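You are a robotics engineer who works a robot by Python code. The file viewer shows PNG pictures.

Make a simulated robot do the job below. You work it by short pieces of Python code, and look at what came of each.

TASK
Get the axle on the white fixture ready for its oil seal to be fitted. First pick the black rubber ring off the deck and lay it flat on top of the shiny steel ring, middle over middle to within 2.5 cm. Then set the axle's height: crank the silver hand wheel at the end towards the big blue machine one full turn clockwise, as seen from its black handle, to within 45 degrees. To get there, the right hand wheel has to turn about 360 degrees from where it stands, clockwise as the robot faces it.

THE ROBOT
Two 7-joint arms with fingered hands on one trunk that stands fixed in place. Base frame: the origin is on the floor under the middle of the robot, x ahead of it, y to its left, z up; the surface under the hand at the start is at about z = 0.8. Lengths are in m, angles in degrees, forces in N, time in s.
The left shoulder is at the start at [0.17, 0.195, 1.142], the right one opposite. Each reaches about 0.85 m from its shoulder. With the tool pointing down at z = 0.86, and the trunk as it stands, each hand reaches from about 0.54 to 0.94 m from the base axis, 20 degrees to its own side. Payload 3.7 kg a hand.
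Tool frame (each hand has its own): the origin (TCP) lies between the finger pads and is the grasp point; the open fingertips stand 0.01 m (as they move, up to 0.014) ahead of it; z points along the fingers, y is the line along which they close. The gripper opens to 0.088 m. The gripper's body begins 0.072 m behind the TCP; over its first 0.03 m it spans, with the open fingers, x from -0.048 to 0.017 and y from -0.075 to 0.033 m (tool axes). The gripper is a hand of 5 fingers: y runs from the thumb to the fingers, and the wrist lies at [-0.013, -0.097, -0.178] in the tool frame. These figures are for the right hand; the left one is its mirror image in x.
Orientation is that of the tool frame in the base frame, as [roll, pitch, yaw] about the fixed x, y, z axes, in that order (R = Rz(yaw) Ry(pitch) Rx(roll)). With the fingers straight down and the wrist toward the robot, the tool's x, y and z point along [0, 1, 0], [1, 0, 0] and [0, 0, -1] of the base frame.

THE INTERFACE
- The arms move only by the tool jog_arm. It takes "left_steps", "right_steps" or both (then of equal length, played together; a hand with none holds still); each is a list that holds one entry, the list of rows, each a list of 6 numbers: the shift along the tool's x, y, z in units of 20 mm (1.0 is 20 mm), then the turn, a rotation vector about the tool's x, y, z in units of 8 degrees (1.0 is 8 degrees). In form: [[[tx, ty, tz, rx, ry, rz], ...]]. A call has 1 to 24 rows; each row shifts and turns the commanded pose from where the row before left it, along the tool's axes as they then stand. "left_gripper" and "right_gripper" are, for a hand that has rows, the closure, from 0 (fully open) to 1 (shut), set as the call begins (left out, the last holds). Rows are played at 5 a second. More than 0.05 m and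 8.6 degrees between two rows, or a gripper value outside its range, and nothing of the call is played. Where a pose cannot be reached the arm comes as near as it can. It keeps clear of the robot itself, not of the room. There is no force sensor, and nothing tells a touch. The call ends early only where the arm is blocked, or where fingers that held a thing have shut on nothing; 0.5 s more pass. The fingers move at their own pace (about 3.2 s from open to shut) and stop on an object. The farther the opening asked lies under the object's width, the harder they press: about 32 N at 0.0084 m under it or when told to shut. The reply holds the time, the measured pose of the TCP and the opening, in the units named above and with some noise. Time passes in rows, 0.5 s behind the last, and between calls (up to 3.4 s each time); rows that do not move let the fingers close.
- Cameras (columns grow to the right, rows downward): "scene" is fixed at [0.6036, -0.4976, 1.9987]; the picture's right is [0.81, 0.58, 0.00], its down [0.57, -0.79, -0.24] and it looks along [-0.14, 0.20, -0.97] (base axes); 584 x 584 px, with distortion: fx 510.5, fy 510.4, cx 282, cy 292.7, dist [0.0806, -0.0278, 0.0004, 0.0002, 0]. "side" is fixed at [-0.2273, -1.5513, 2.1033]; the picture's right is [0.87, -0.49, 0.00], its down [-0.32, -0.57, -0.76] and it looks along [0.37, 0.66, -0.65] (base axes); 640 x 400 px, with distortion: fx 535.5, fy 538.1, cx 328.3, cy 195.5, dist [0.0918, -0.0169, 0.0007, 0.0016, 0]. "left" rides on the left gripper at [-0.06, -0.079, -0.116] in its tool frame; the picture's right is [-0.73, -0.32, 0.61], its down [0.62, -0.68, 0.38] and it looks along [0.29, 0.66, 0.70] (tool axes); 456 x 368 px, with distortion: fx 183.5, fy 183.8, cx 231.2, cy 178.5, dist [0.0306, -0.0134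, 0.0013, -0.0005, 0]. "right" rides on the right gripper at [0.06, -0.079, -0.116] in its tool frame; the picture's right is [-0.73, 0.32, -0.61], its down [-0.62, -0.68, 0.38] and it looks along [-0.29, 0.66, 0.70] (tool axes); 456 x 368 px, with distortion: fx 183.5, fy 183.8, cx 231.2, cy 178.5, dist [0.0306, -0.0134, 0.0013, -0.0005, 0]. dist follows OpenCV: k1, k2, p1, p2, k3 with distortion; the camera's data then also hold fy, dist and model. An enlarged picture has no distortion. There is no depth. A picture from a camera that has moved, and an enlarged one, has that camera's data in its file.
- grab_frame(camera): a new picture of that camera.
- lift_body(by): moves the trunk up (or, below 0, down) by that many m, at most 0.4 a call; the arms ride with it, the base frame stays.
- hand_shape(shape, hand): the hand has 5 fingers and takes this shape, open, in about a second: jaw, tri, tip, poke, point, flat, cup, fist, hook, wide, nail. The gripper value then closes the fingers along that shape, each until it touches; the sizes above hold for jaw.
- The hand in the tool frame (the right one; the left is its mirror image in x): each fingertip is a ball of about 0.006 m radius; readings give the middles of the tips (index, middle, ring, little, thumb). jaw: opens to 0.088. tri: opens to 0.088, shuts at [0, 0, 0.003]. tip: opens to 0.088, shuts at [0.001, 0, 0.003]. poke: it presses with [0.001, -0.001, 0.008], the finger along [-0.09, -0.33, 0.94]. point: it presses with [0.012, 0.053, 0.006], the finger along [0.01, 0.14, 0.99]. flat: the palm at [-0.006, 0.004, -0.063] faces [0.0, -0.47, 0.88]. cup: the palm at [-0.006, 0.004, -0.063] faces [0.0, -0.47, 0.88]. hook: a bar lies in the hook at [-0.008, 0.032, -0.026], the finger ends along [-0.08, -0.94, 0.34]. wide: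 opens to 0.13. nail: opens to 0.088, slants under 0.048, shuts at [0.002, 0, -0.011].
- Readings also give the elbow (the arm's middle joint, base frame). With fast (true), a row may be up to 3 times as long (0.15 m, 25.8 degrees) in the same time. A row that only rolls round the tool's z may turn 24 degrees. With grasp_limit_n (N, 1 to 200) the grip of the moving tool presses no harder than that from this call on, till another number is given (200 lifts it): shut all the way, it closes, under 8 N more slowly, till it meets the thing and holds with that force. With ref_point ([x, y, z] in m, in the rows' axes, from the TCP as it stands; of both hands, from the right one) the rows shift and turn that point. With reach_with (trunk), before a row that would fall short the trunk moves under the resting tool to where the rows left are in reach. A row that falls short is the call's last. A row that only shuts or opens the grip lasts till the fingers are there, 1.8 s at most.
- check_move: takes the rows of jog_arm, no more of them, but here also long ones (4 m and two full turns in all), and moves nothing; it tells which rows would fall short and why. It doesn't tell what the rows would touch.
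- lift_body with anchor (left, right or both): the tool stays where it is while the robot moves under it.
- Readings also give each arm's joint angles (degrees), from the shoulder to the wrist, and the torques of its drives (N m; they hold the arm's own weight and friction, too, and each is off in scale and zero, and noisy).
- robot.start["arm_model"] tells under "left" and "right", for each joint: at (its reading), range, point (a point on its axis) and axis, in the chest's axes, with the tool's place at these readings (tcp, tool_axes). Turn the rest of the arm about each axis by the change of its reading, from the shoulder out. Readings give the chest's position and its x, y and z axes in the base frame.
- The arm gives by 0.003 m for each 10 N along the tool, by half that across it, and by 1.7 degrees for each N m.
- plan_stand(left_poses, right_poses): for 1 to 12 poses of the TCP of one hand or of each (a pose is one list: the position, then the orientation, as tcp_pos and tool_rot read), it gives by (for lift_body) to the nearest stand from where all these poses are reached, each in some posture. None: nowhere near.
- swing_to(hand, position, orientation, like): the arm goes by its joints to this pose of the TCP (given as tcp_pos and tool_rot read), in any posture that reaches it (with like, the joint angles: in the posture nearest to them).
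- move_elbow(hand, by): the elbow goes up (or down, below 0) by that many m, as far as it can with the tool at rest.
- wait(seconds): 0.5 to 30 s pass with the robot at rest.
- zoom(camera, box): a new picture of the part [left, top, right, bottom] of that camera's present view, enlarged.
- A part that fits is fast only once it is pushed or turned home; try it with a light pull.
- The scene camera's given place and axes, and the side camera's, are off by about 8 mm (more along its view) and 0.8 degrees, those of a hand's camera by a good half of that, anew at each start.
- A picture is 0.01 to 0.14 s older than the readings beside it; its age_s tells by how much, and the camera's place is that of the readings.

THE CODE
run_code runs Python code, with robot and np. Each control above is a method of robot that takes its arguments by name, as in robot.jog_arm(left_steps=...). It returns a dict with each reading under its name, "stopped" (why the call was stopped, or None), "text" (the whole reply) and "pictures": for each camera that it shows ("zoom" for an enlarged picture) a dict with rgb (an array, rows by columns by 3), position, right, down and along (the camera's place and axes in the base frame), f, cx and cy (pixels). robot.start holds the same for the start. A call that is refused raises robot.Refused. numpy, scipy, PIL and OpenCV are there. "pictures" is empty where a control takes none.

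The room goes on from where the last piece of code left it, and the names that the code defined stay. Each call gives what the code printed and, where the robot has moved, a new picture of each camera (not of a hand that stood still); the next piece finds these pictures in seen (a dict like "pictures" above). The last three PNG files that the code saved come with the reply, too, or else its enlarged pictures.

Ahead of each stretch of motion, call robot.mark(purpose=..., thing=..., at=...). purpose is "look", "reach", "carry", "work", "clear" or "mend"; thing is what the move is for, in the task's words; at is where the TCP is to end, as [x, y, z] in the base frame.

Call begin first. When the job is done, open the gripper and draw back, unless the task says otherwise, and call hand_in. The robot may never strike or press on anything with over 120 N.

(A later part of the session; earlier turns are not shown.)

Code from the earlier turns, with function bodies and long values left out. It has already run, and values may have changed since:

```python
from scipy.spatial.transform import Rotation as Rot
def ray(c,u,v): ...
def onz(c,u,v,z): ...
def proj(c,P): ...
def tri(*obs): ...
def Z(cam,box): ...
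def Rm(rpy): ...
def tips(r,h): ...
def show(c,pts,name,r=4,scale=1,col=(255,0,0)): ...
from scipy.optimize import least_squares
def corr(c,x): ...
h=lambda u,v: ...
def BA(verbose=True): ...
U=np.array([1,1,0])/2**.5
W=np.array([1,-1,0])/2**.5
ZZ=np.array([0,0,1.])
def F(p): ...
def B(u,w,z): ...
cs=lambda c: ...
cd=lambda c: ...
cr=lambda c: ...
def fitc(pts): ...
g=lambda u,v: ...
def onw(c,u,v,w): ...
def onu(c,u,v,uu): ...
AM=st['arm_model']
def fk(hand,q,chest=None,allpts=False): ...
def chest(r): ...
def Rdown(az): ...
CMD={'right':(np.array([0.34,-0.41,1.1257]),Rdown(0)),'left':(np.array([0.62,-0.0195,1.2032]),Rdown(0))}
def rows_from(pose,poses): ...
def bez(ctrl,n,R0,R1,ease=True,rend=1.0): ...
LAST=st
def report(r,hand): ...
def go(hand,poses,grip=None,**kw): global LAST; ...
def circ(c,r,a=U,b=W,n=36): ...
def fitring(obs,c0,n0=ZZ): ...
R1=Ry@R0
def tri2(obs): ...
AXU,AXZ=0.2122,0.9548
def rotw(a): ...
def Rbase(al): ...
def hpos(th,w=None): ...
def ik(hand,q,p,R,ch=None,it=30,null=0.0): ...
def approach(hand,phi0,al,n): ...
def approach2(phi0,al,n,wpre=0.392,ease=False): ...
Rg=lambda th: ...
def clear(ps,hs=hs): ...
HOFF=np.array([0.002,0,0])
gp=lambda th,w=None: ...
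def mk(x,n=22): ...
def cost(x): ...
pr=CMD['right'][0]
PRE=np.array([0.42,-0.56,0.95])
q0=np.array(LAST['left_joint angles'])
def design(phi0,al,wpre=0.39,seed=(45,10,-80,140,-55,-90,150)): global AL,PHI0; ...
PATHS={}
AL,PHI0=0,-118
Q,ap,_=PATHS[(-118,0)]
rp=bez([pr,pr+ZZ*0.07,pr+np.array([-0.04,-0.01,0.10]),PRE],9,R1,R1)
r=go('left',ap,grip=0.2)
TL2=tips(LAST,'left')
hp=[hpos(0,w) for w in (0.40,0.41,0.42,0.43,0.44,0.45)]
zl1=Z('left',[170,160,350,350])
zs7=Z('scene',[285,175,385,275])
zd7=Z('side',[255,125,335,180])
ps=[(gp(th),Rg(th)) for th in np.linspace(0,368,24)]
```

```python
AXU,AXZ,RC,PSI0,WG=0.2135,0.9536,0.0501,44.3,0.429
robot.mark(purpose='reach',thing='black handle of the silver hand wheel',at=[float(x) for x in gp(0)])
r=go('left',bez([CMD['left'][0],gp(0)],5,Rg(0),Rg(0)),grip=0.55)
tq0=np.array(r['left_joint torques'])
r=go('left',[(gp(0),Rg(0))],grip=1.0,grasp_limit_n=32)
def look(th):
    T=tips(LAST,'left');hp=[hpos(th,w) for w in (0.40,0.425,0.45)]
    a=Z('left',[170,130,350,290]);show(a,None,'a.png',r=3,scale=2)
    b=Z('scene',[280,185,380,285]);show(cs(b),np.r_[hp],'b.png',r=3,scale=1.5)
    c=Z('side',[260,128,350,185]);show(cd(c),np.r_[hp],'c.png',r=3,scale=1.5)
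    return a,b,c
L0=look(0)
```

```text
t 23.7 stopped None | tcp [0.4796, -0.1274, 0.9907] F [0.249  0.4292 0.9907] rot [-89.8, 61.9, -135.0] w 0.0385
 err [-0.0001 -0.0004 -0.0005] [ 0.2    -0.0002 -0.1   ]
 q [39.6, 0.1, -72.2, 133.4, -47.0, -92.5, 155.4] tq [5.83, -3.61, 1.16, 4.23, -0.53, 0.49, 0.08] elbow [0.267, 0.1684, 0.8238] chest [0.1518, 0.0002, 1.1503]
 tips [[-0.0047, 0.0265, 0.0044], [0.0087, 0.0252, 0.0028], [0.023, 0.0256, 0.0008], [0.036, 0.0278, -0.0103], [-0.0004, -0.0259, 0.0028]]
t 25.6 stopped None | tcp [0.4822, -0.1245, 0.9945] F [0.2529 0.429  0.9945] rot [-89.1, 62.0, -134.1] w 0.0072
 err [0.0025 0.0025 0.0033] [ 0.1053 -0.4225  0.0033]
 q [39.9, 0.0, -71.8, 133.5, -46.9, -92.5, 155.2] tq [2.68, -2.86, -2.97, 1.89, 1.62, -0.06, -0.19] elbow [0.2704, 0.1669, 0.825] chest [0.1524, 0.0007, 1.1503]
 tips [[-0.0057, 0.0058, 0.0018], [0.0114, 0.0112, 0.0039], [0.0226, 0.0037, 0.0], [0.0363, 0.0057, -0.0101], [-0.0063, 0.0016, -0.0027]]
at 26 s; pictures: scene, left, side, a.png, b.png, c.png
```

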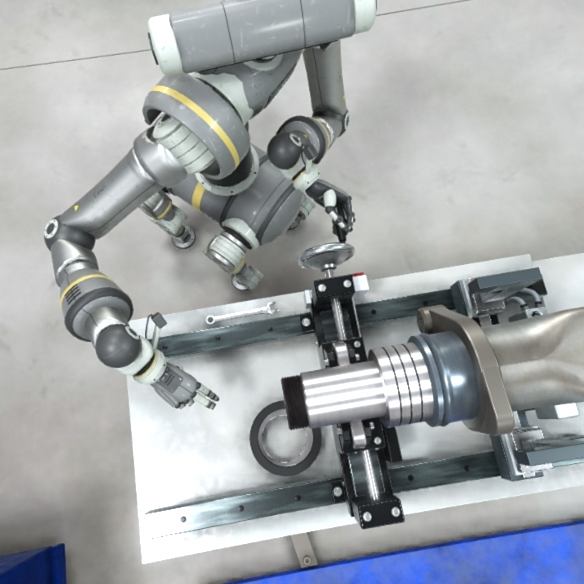

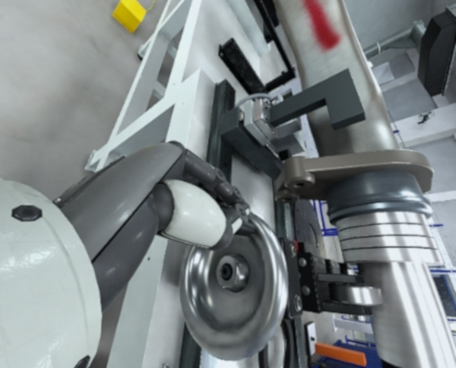

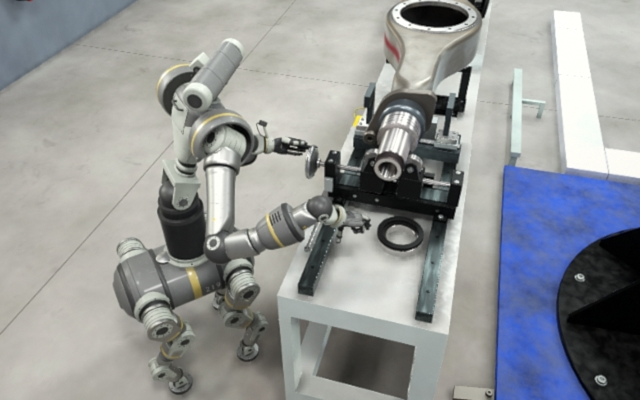

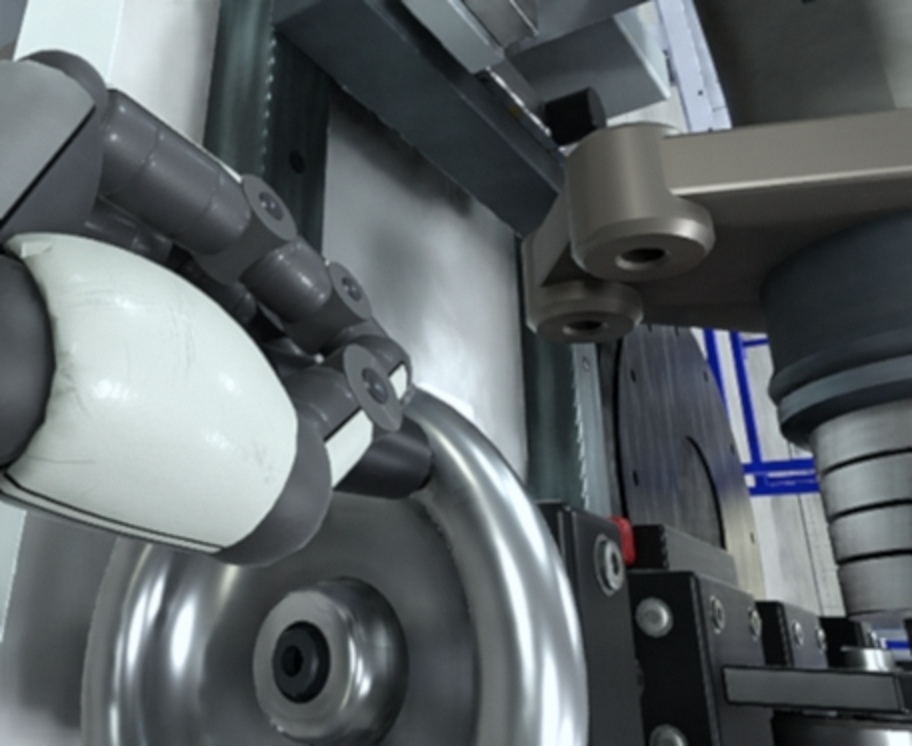

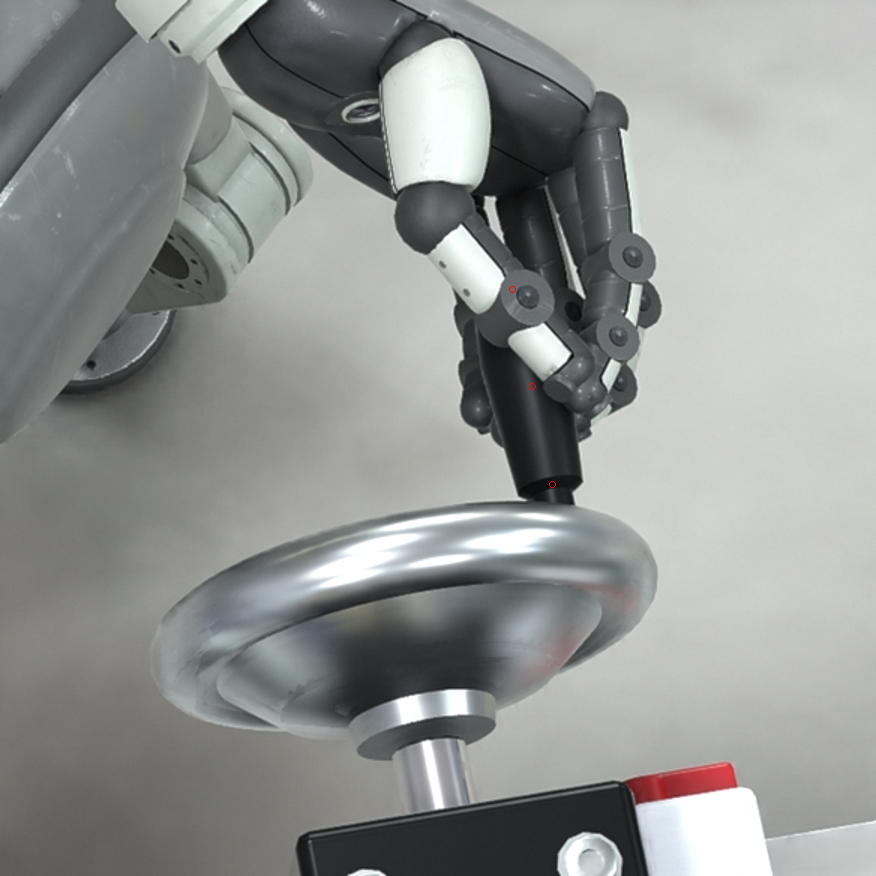

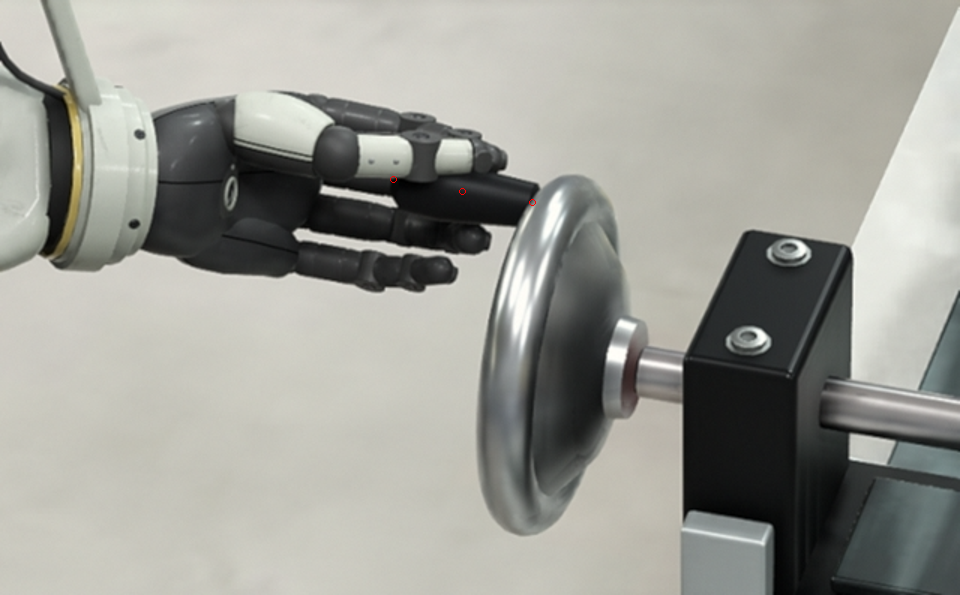

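```python
def wrench(r,tq0):
    t,Rt,pts,axs=fk('left',r['left_joint angles'],chest(r),True)
    J=np.cross(axs,t-pts)
    f=np.linalg.lstsq(J,np.array(r['left_joint torques'])-tq0,rcond=None)[0];return Rt.T@f
print('force before',wrench(LAST,tq0))
robot.mark(purpose='mend',thing='black handle of the silver hand wheel',at=[float(x) for x in gp(0)])
r=go('left',[(gp(0),Rg(0))],grip=0.79)
print('force after',wrench(LAST,tq0))
L0=look(0)
```

```text
force before [10.7098 -3.5296 -0.8174]
t 27.1 stopped None | tcp [0.4795, -0.1267, 0.9922] F [0.2495 0.4286 0.9922] rot [-89.9, 62.0, -135.1] w 0.0196
 err [-0.0002  0.0003  0.001 ] [ 0.1883  0.0469 -0.    ]
 q [39.7, 0.1, -72.1, 133.4, -46.9, -92.5, 155.4] tq [5.0, -3.56, 1.03, 2.81, -0.2, 0.21, 0.05] elbow [0.266, 0.168, 0.8266] chest [0.1512, 0.0003, 1.1501]
 tips [[-0.0052, 0.0135, 0.003], [0.011, 0.0156, 0.0026], [0.0232, 0.0114, 0.0], [0.0348, 0.0118, -0.0102], [-0.0042, -0.0097, -0.0014]]
force after [2.4592 0.8576 2.9321]
at 27 s; pictures: scene, left, side, a.png, b.png, c.png
```

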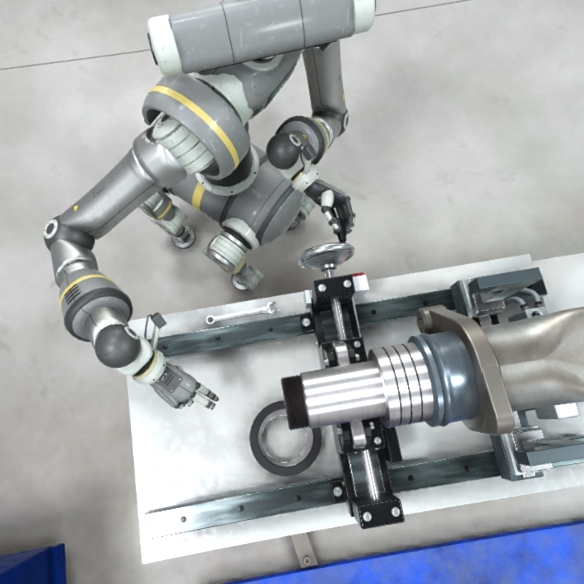

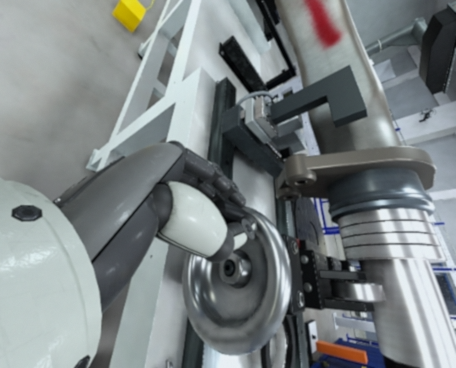

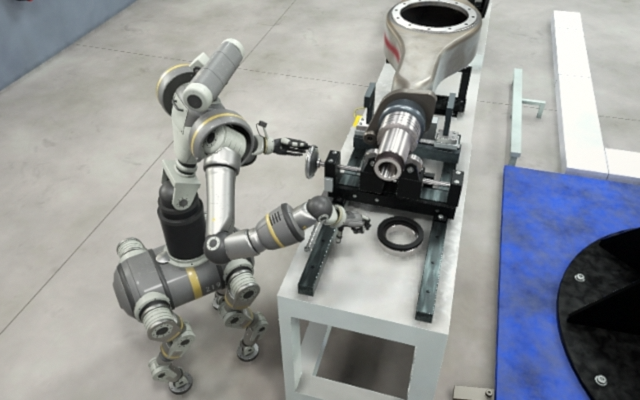

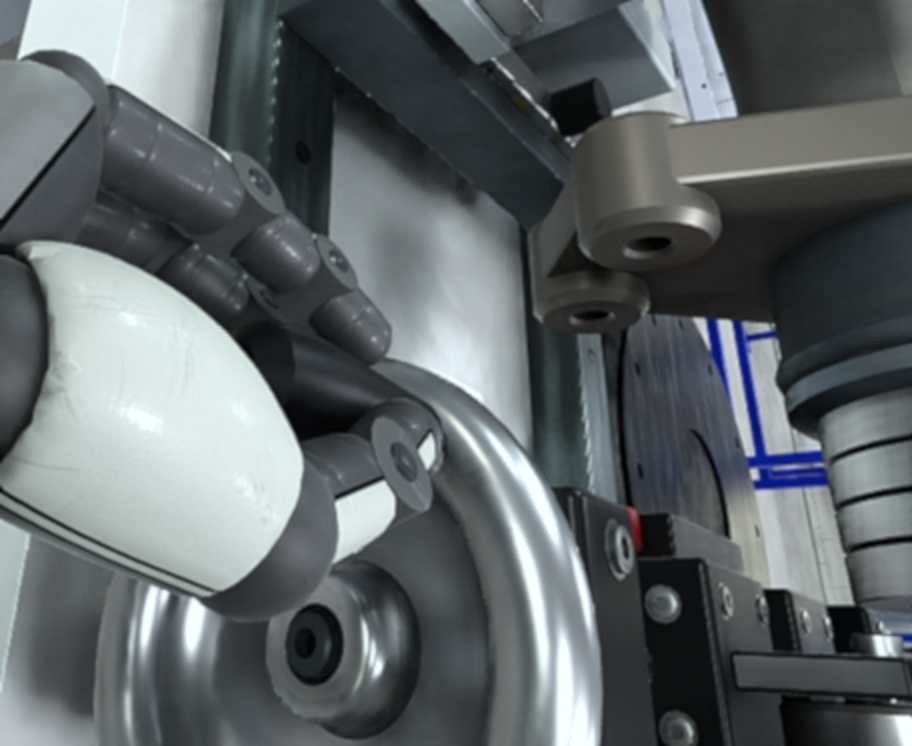

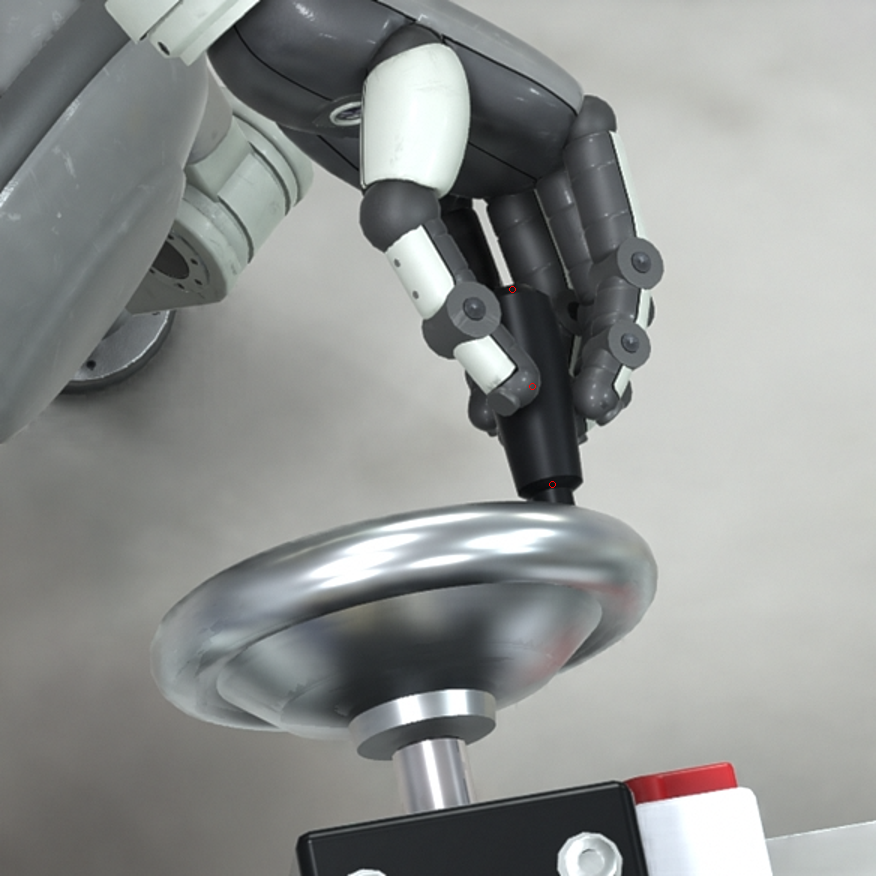

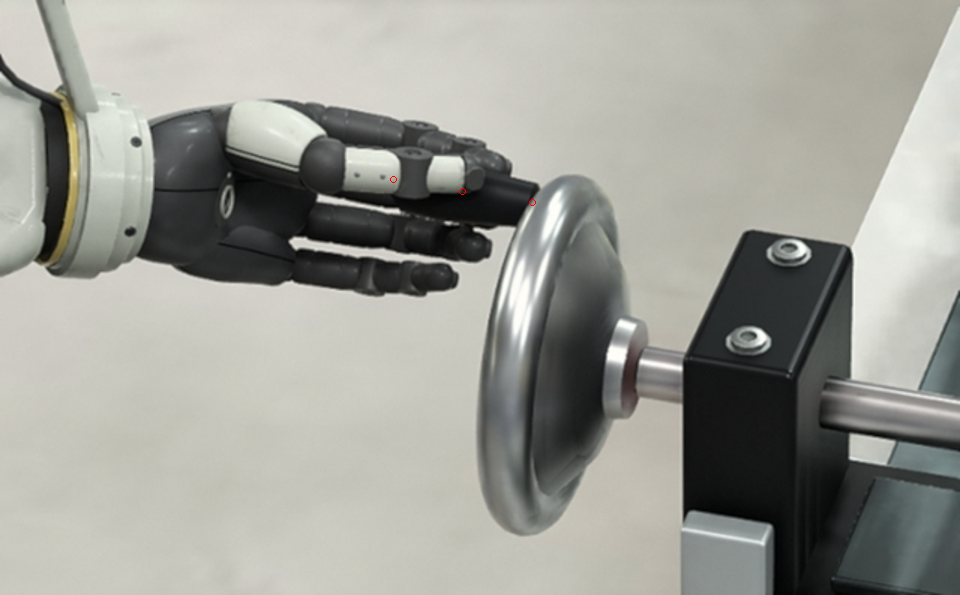

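```python
robot.mark(purpose='work',thing='silver hand wheel',at=[float(x) for x in gp(360)])
ths=[4,10,17.5,25.5,33.5,41.5,49.5,57.5,65,70]
r=go('left',[(gp(t),Rg(t)) for t in ths])
L1=look(70)
```

```text
t 29.6 stopped None | tcp [0.4443, -0.1626, 1.0011] F [0.1992 0.4291 1.0011] rot [89.6, 48.4, 45.7] w 0.0203
 err [0.0063 0.0061 0.0009] [-0.9218  0.468  -0.3984]
 q [57.6, 6.8, -96.5, 121.0, -79.6, -87.0, 127.8] tq [5.05, -7.4, -3.41, 4.78, 0.25, 3.16, 0.15] elbow [0.3544, 0.205, 0.8607] chest [0.1539, 0.0009, 1.1504]
 tips [[-0.0047, 0.0097, 0.0024], [0.0112, 0.0218, 0.0047], [0.0219, 0.0089, 0.0003], [0.0348, 0.0118, -0.0102], [-0.0045, -0.0047, -0.0012]]
at 30 s; pictures: scene, left, side, a.png, b.png, c.png
```

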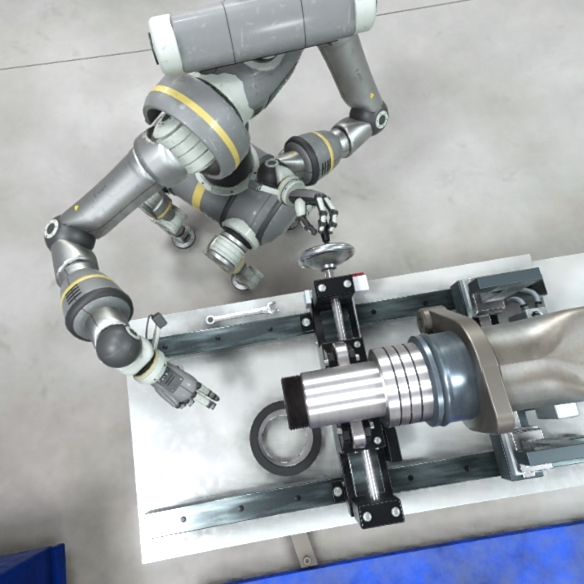

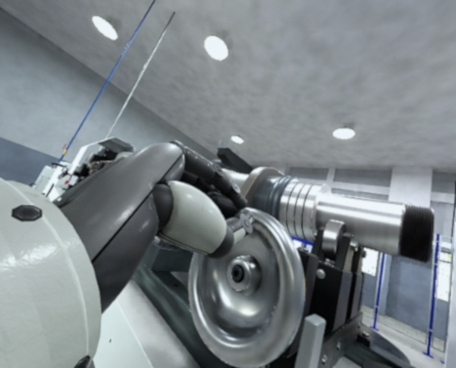

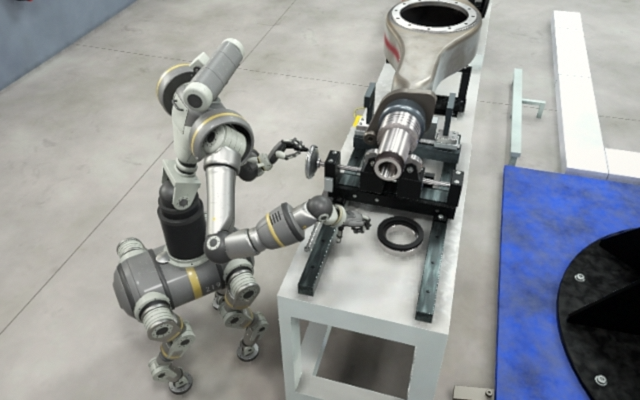

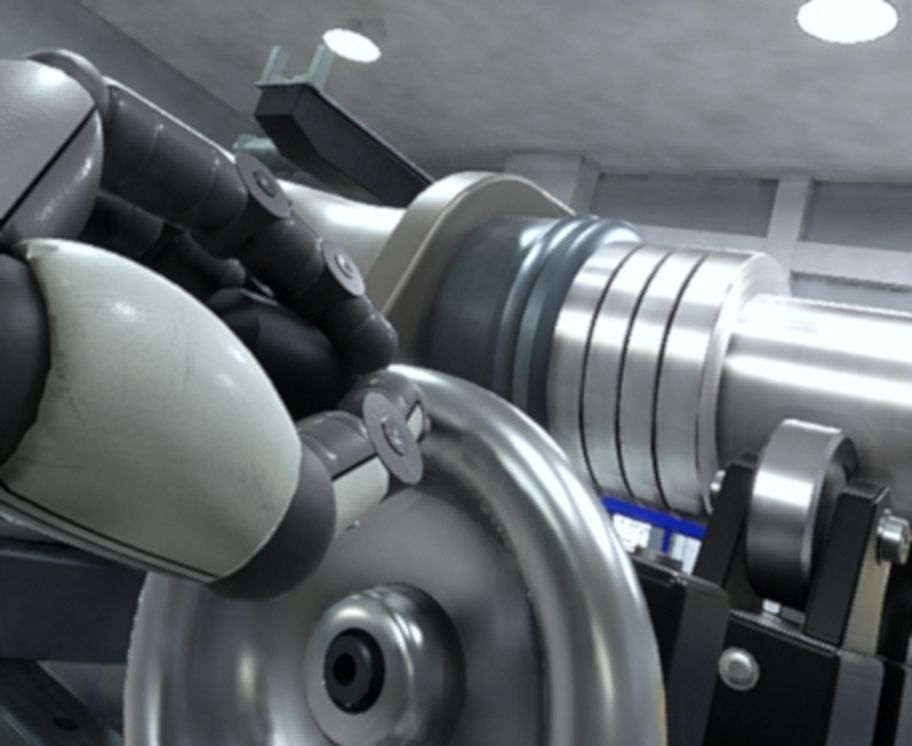

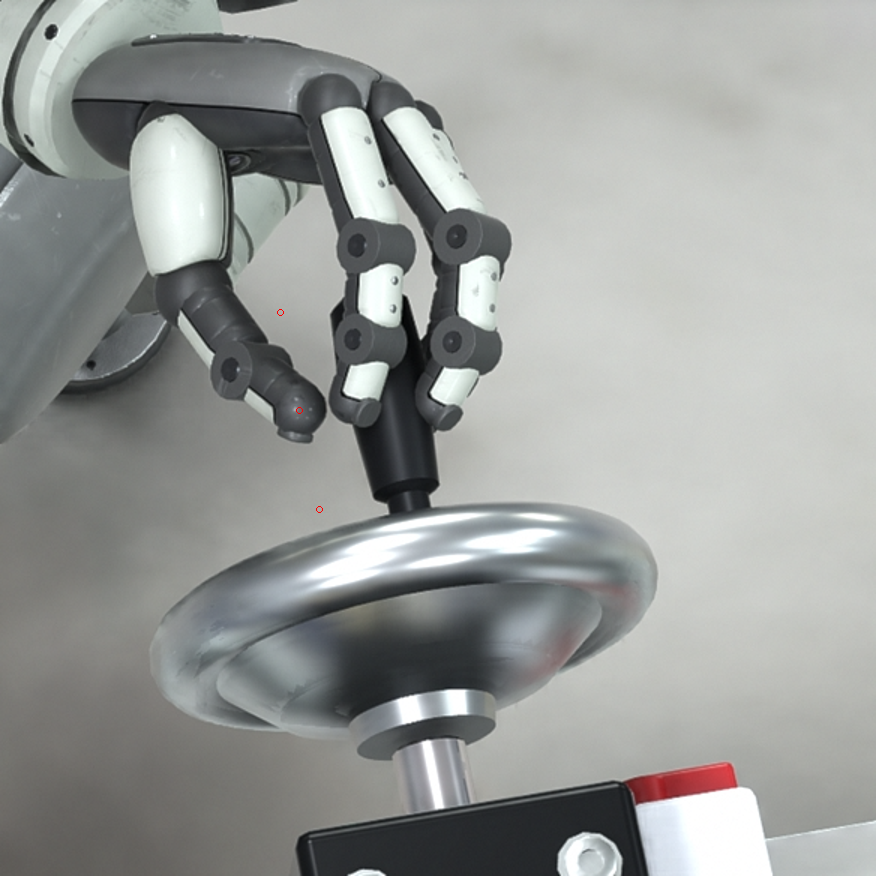

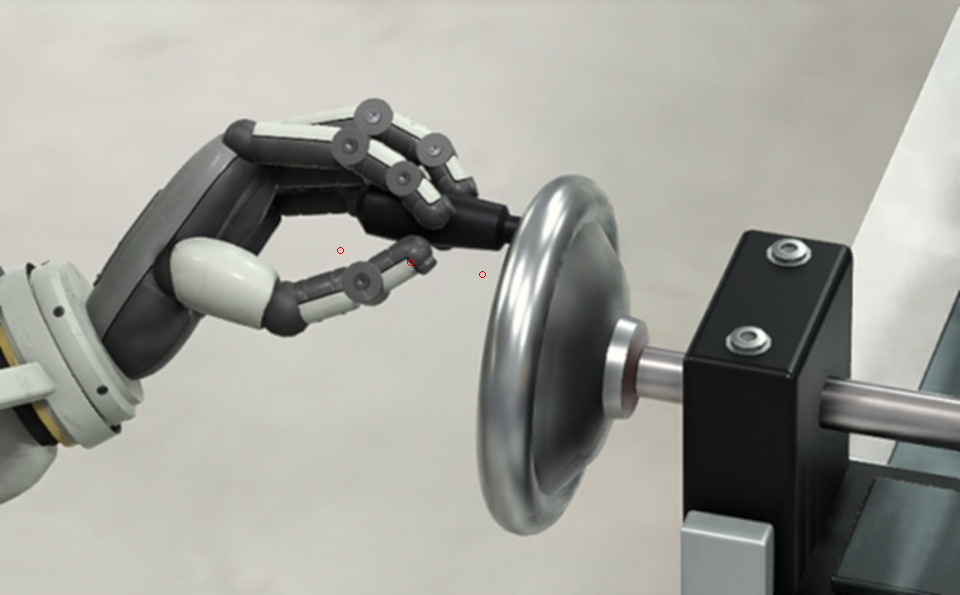

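```python
CAX=np.array([0.2123,0.9538])
def angle(obs):
    s,e=tri2(obs);d=s-CAX;ps=np.degrees(np.arctan2(d[0],d[1]));print('handle',s,'r',np.linalg.norm(d).round(4),'psi',ps.round(1),'turned',((44.5-ps)%360).round(1));return s
angle([(cs(L0[1]),g(549,480)),(cd(L0[2]),g(510,202))])
s=angle([(cs(L1[1]),g(406,488)),(cd(L1[2]),g(495,227))])
print('in tool',Rm(LAST['left_tool_rot']).T@(B(s[0]+0.0026,WG,s[1])-np.array(LAST['left_tcp_pos'])))
PIV=np.array([0.009,0.009,0]);AXP=B(AXU,WG,AXZ);c70=gp(70)+Rg(70)@PIV
def cp(th,de):
    R=Rg(th-de);return AXP+rotw(th-70)@(c70-AXP)-R@PIV,R
for de in (0,8,14,20):
    ps=[cp(t,de*(t-70)/314) for t in np.linspace(70,384,25)[1:]]
    print(de,robot.check_move(left_steps=[rows_from(CMD['left'],ps)])['text'].split('\n')[0])
```

```text
handle [0.248  0.9886] r 0.0499 psi 45.8 turned 358.7
handle [0.2121 1.004 ] r 0.0502 psi -0.2 turned 44.7
in tool [0.0081 0.0135 0.0001]
0 left hand would fall short: row 24 (row 24: the arm would meet the robot's body; short by 0.012 m and 14.0 degrees; another posture of the arm reaches the last pose; with reach_with the robot looks for a place from which the rows are in reach)
8 left hand would fall short: row 24 (row 24: the arm would meet the robot's body; short by 0.007 m and 7.0 degrees; another posture of the arm reaches the last pose; with reach_with the robot looks for a place from which the rows are in reach)
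14 every row is in reach
20 every row is in reach
at 30 s; pictures: scene, side
```

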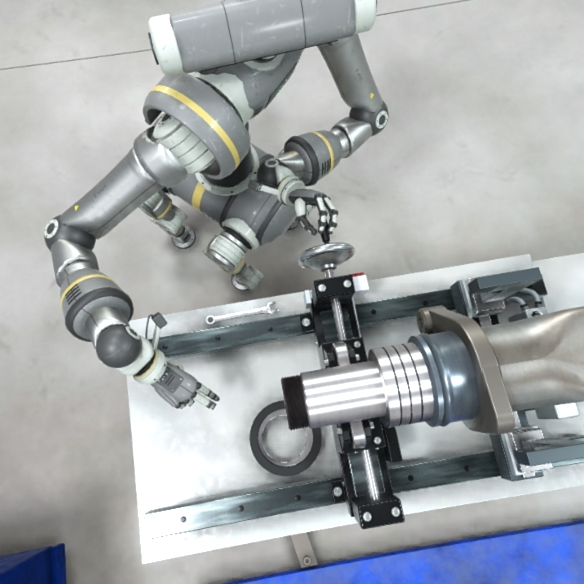

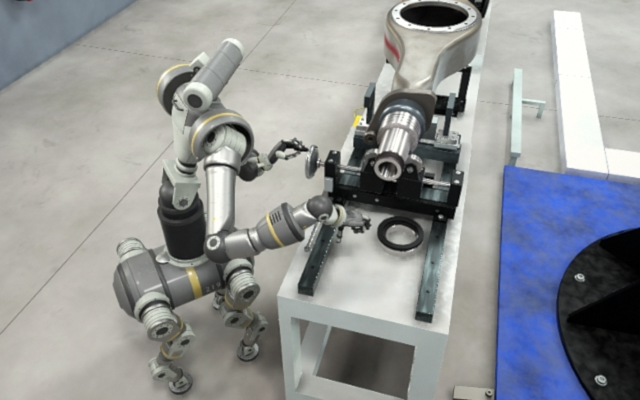

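```python
de=lambda t:float(np.interp(t,[70,225,384],[0,5,18]))
ths=list(np.linspace(75,220,20))+[225]
r=go('left',[cp(t,de(t)) for t in ths])
L2=look(200)
```

```text
t 34.3 stopped None | tcp [0.4489, -0.1567, 0.9021] F [0.2066 0.4282 0.9021] rot [-89.7, -77.5, -135.9] w 0.0206
 err [-0.0059 -0.0048  0.0015] [-0.5795  0.1923  0.4995]
 q [108.5, 19.0, -129.1, 126.6, -56.0, -39.5, 25.9] tq [16.97, 12.13, 4.2, -3.19, 0.59, -3.44, 0.15] elbow [0.4878, 0.283, 1.0928] chest [0.1513, -0.0024, 1.1489]
 tips [[-0.0049, 0.0133, 0.0019], [0.0127, 0.0194, 0.0039], [0.0232, 0.011, -0.0001], [0.0348, 0.0118, -0.0102], [-0.0045, -0.0047, -0.0012]]
at 34 s; pictures: scene, left, side, a.png, b.png, c.png
```

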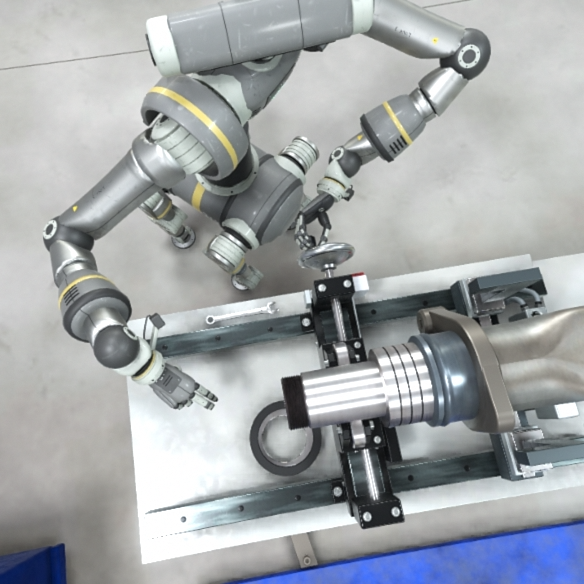

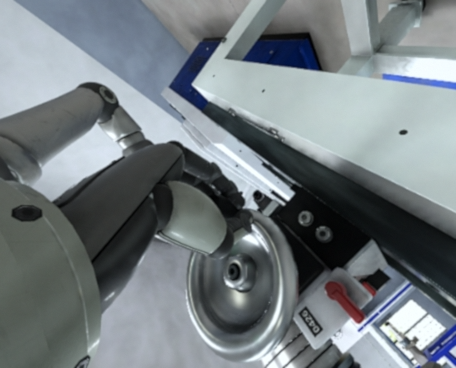

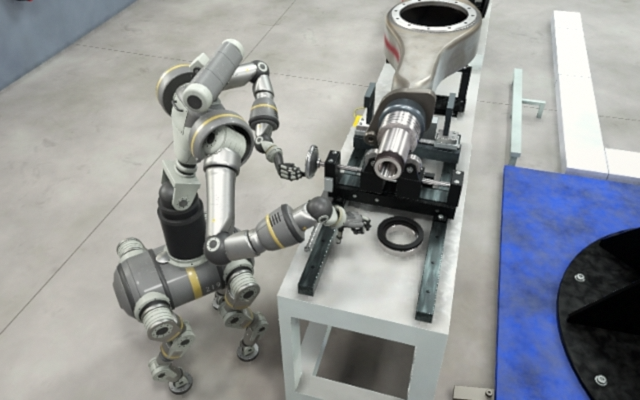

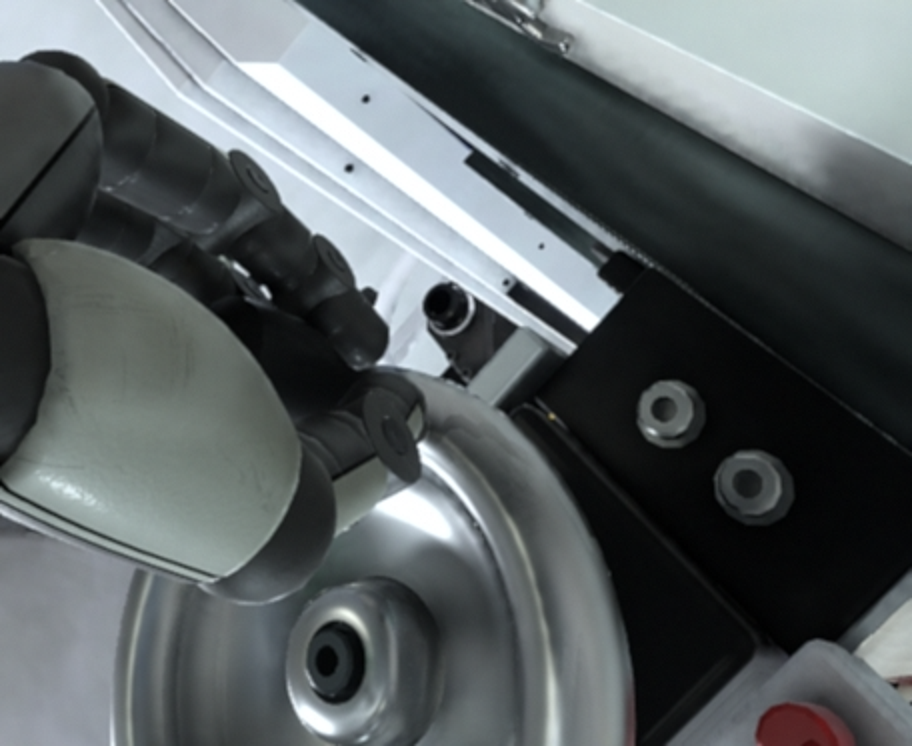

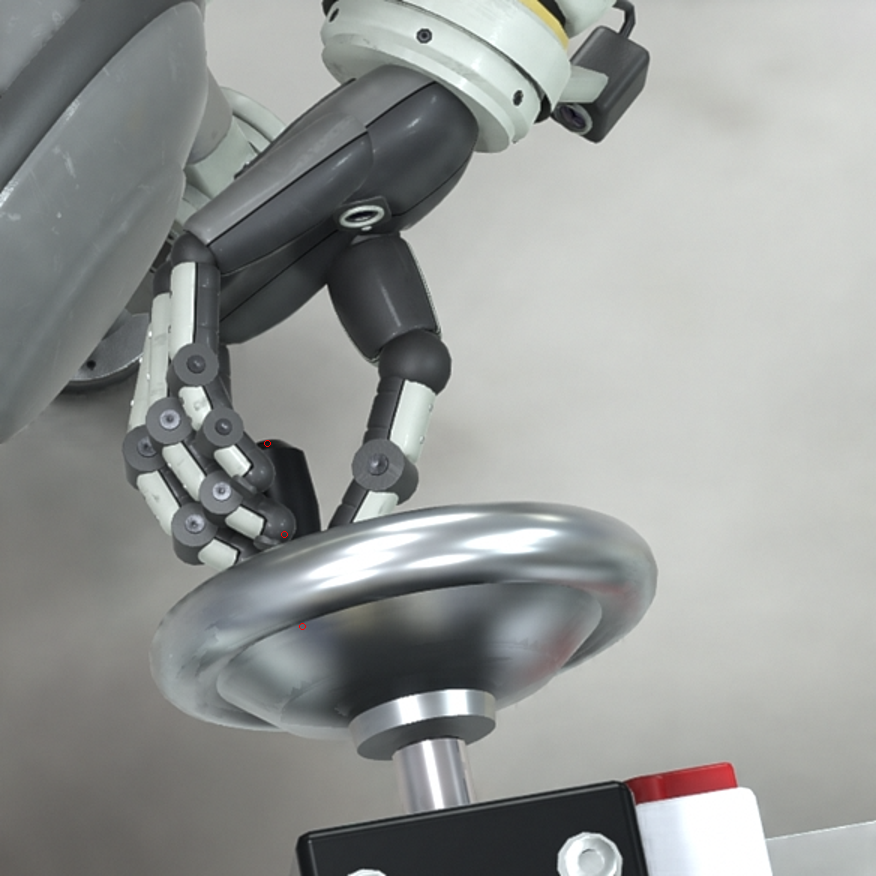

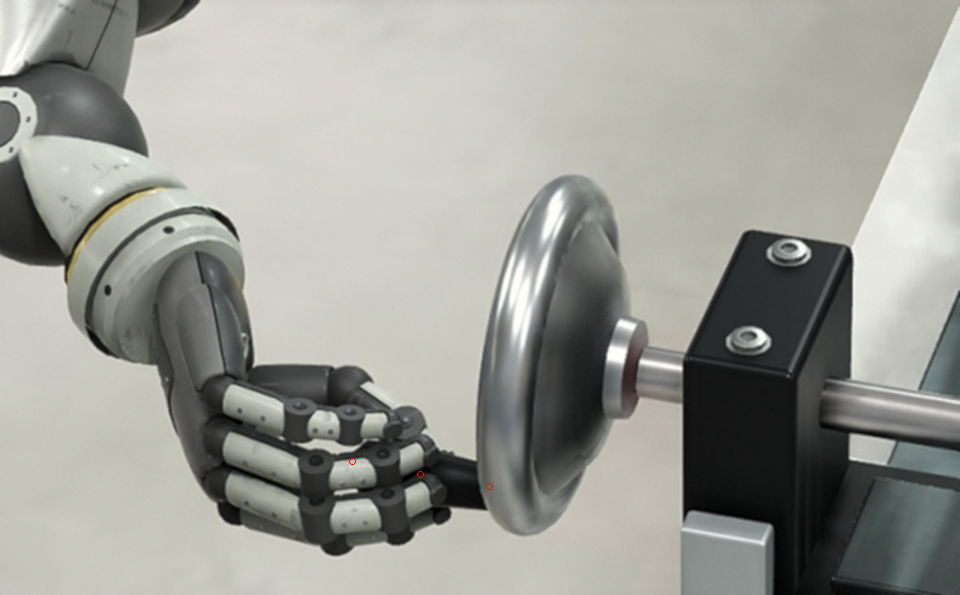

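```python
zc=Z('left',[280,250,390,350]);show(zc,None,'a.png',scale=1.5)
ths=list(np.linspace(230,377,20))+[382]
de=lambda t:float(np.interp(t,[70,225,382],[0,5,18]))
ps=[cp(t,de(t)) for t in ths]
pe,Re=ps[-1]
print(robot.check_move(left_steps=[rows_from(CMD['left'],ps)])['text'].split('\n')[0])
pb=hpos(0)-Re@HOFF
print(F(pe),F(pb))
for dd,rb in [(B(0,-0.06,0),0),(B(0,-0.06,0),-15),(B(0,-0.08,-0.03),-25)]:
    print(robot.check_move(left_steps=[rows_from(CMD['left'],ps+[(pb-0.035*W,rotw(rb/2)@Re),(pb+dd,rotw(rb)@Re)])])['text'].split('\n')[0])
```

```text
every row is in reach
[0.2362 0.429  1.0039] [0.2493 0.429  0.9913]
left hand would fall short: row 22, 23 (row 22: the arm would meet the robot's body; short by 0.006 m and 0.0 degrees; another posture of the arm reaches the last pose; with reach_with the robot looks for a place from which the rows are in reach)
left hand would fall short: row 23 (row 23: joint 4, 6 at its end (1 is at the shoulder); short by 0.007 m and 2.0 degrees; the last pose is in reach with the trunk moved by 0.05 m; with reach_with the robot looks for a place from which the rows are in reach)
left hand would fall short: row 23 (row 23: joint 4, 6 at its end (1 is at the shoulder); short by 0.031 m and 7.0 degrees; the last pose is in reach with the trunk moved by 0.05 m; with reach_with the robot looks for a place from which the rows are in reach)
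at 34 s; pictures: scene, side, a.png
```

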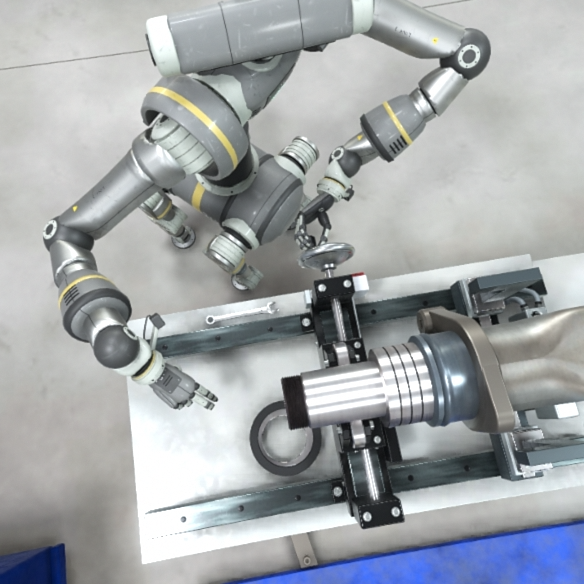

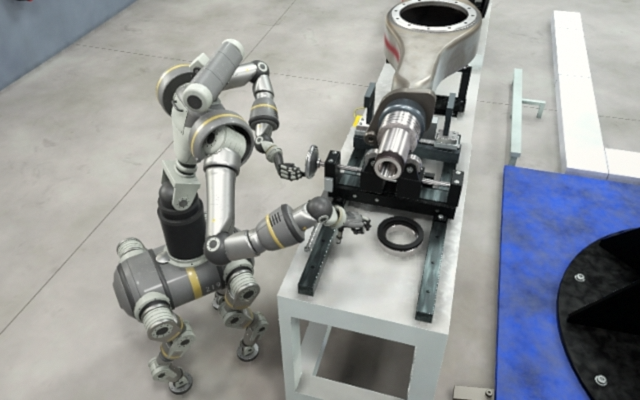

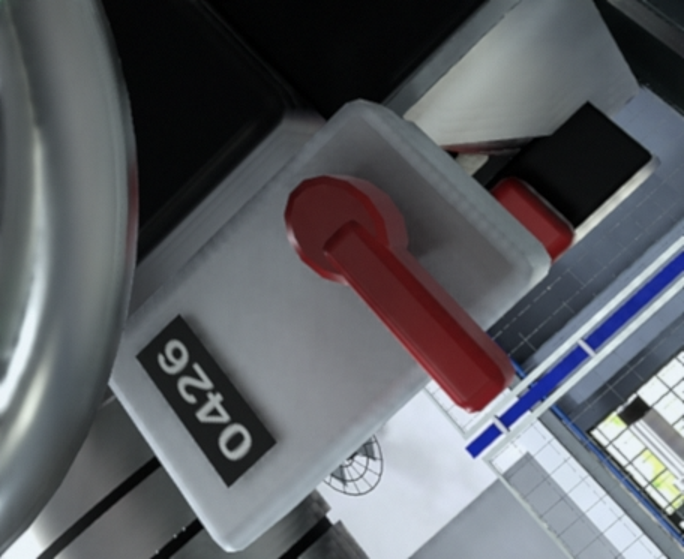

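```python
def outpath(pe,Re,d,rb,pit,yaw,n):
    Rf=Rot.from_rotvec(ZZ*np.radians(yaw)).as_matrix()@Rot.from_rotvec(U*np.radians(pit)).as_matrix()@rotw(rb)@Re
    return bez([pe,pe+B(0.02,-0.02,0.03),pe+B(*d)],n,Re,Rf)
for d,rb,pit,yaw in [((0.08,-0.04,0.09),-20,20,0),((0.08,-0.04,0.09),-20,20,-20),((0.10,-0.04,0.08),-30,30,0),((0.12,-0.04,0.05),-20,0,0),((0.10,-0.05,0.08),-10,0,20),((0.10,-0.03,0.07),-15,0,10)]:
    op=outpath(pe,Re,d,rb,pit,yaw,3)
    print(d,rb,pit,yaw,np.array(clear(outpath(pe,Re,d,rb,pit,yaw,10))),robot.check_move(left_steps=[rows_from(CMD['left'],ps+op)])['text'].split('\n')[0])
```

```text
(0.08, -0.04, 0.09) -20 20 0 [0.0228 0.0108 0.2625] left hand would fall short: row 24 (row 24: the arm would meet the robot's body; short by 0.012 m and 3.0 degrees; another posture of the arm reaches the last pose; with reach_with the robot looks for a place from which the rows are in reach)
(0.08, -0.04, 0.09) -20 20 -20 [0.0231 0.0107 0.2422] left hand would fall short: row 23, 24 (row 23: joint 4 at its end (1 is at the shoulder); short by 0.038 m and 9.0 degrees; the last pose is in reach with the trunk moved by 0.05 m; with reach_with the robot looks for a place from which the rows are in reach)
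(0.1, -0.04, 0.08) -30 30 0 [0.0229 0.0109 0.2749] every row is in reach
(0.12, -0.04, 0.05) -20 0 0 [0.0232 0.0112 0.2314] left hand would fall short: row 23, 24 (row 23: joint 4 at its end (1 is at the shoulder); short by 0.027 m and 4.0 degrees; the last pose is in reach with the trunk moved by 0.05 m; with reach_with the robot looks for a place from which the rows are in reach)
(0.1, -0.05, 0.08) -10 0 20 [0.023  0.0112 0.2679] every row is in reach
(0.1, -0.03, 0.07) -15 0 10 [0.0228 0.011  0.2589] every row is in reach
at 34 s; pictures: scene, side
```

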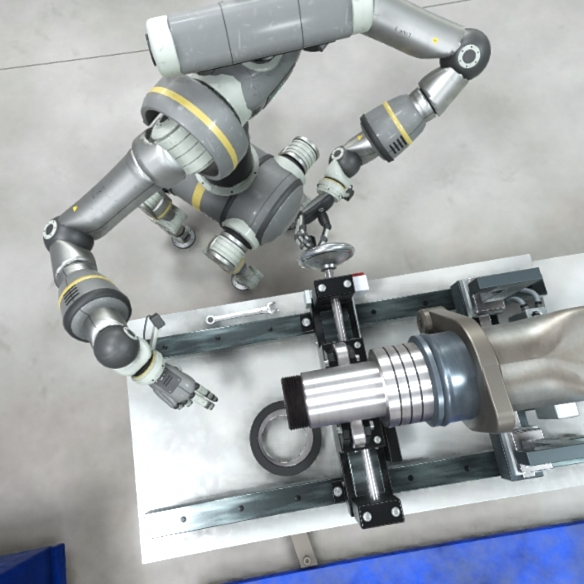

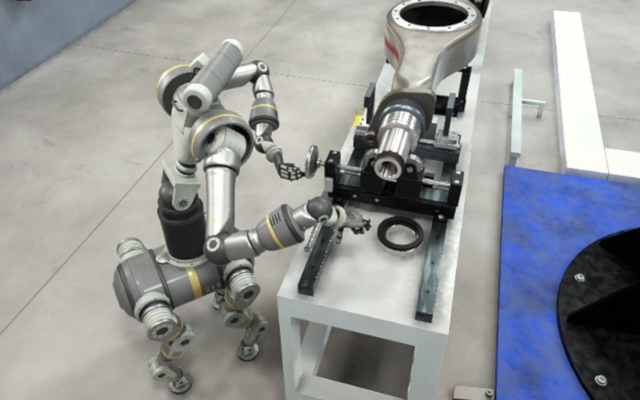

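```python
robot.mark(purpose='work',thing='silver hand wheel',at=[float(x) for x in pe])
r=go('left',ps)
L3=look(360)
```

```text
t 39.0 stopped None | tcp [0.4765, -0.1331, 1.0032] F [0.2428 0.4311 1.0032] rot [-89.6, 66.9, -134.1] w 0.0206
 err [ 0.0062  0.0033 -0.0007] [-0.4251 -0.3565  0.9012]
 q [132.8, -17.6, -120.9, 132.5, 34.0, -115.4, -105.1] tq [12.4, 0.66, 10.9, 0.35, -3.12, -0.67, 0.17] elbow [0.4686, 0.0694, 1.2267] chest [0.1529, 0.0005, 1.1495]
 tips [[-0.005, 0.0116, 0.0025], [0.0115, 0.0178, 0.0029], [0.0232, 0.011, -0.0001], [0.0348, 0.0118, -0.0102], [-0.0045, -0.0047, -0.0012]]
at 39 s; pictures: scene, left, side, a.png, b.png, c.png
```

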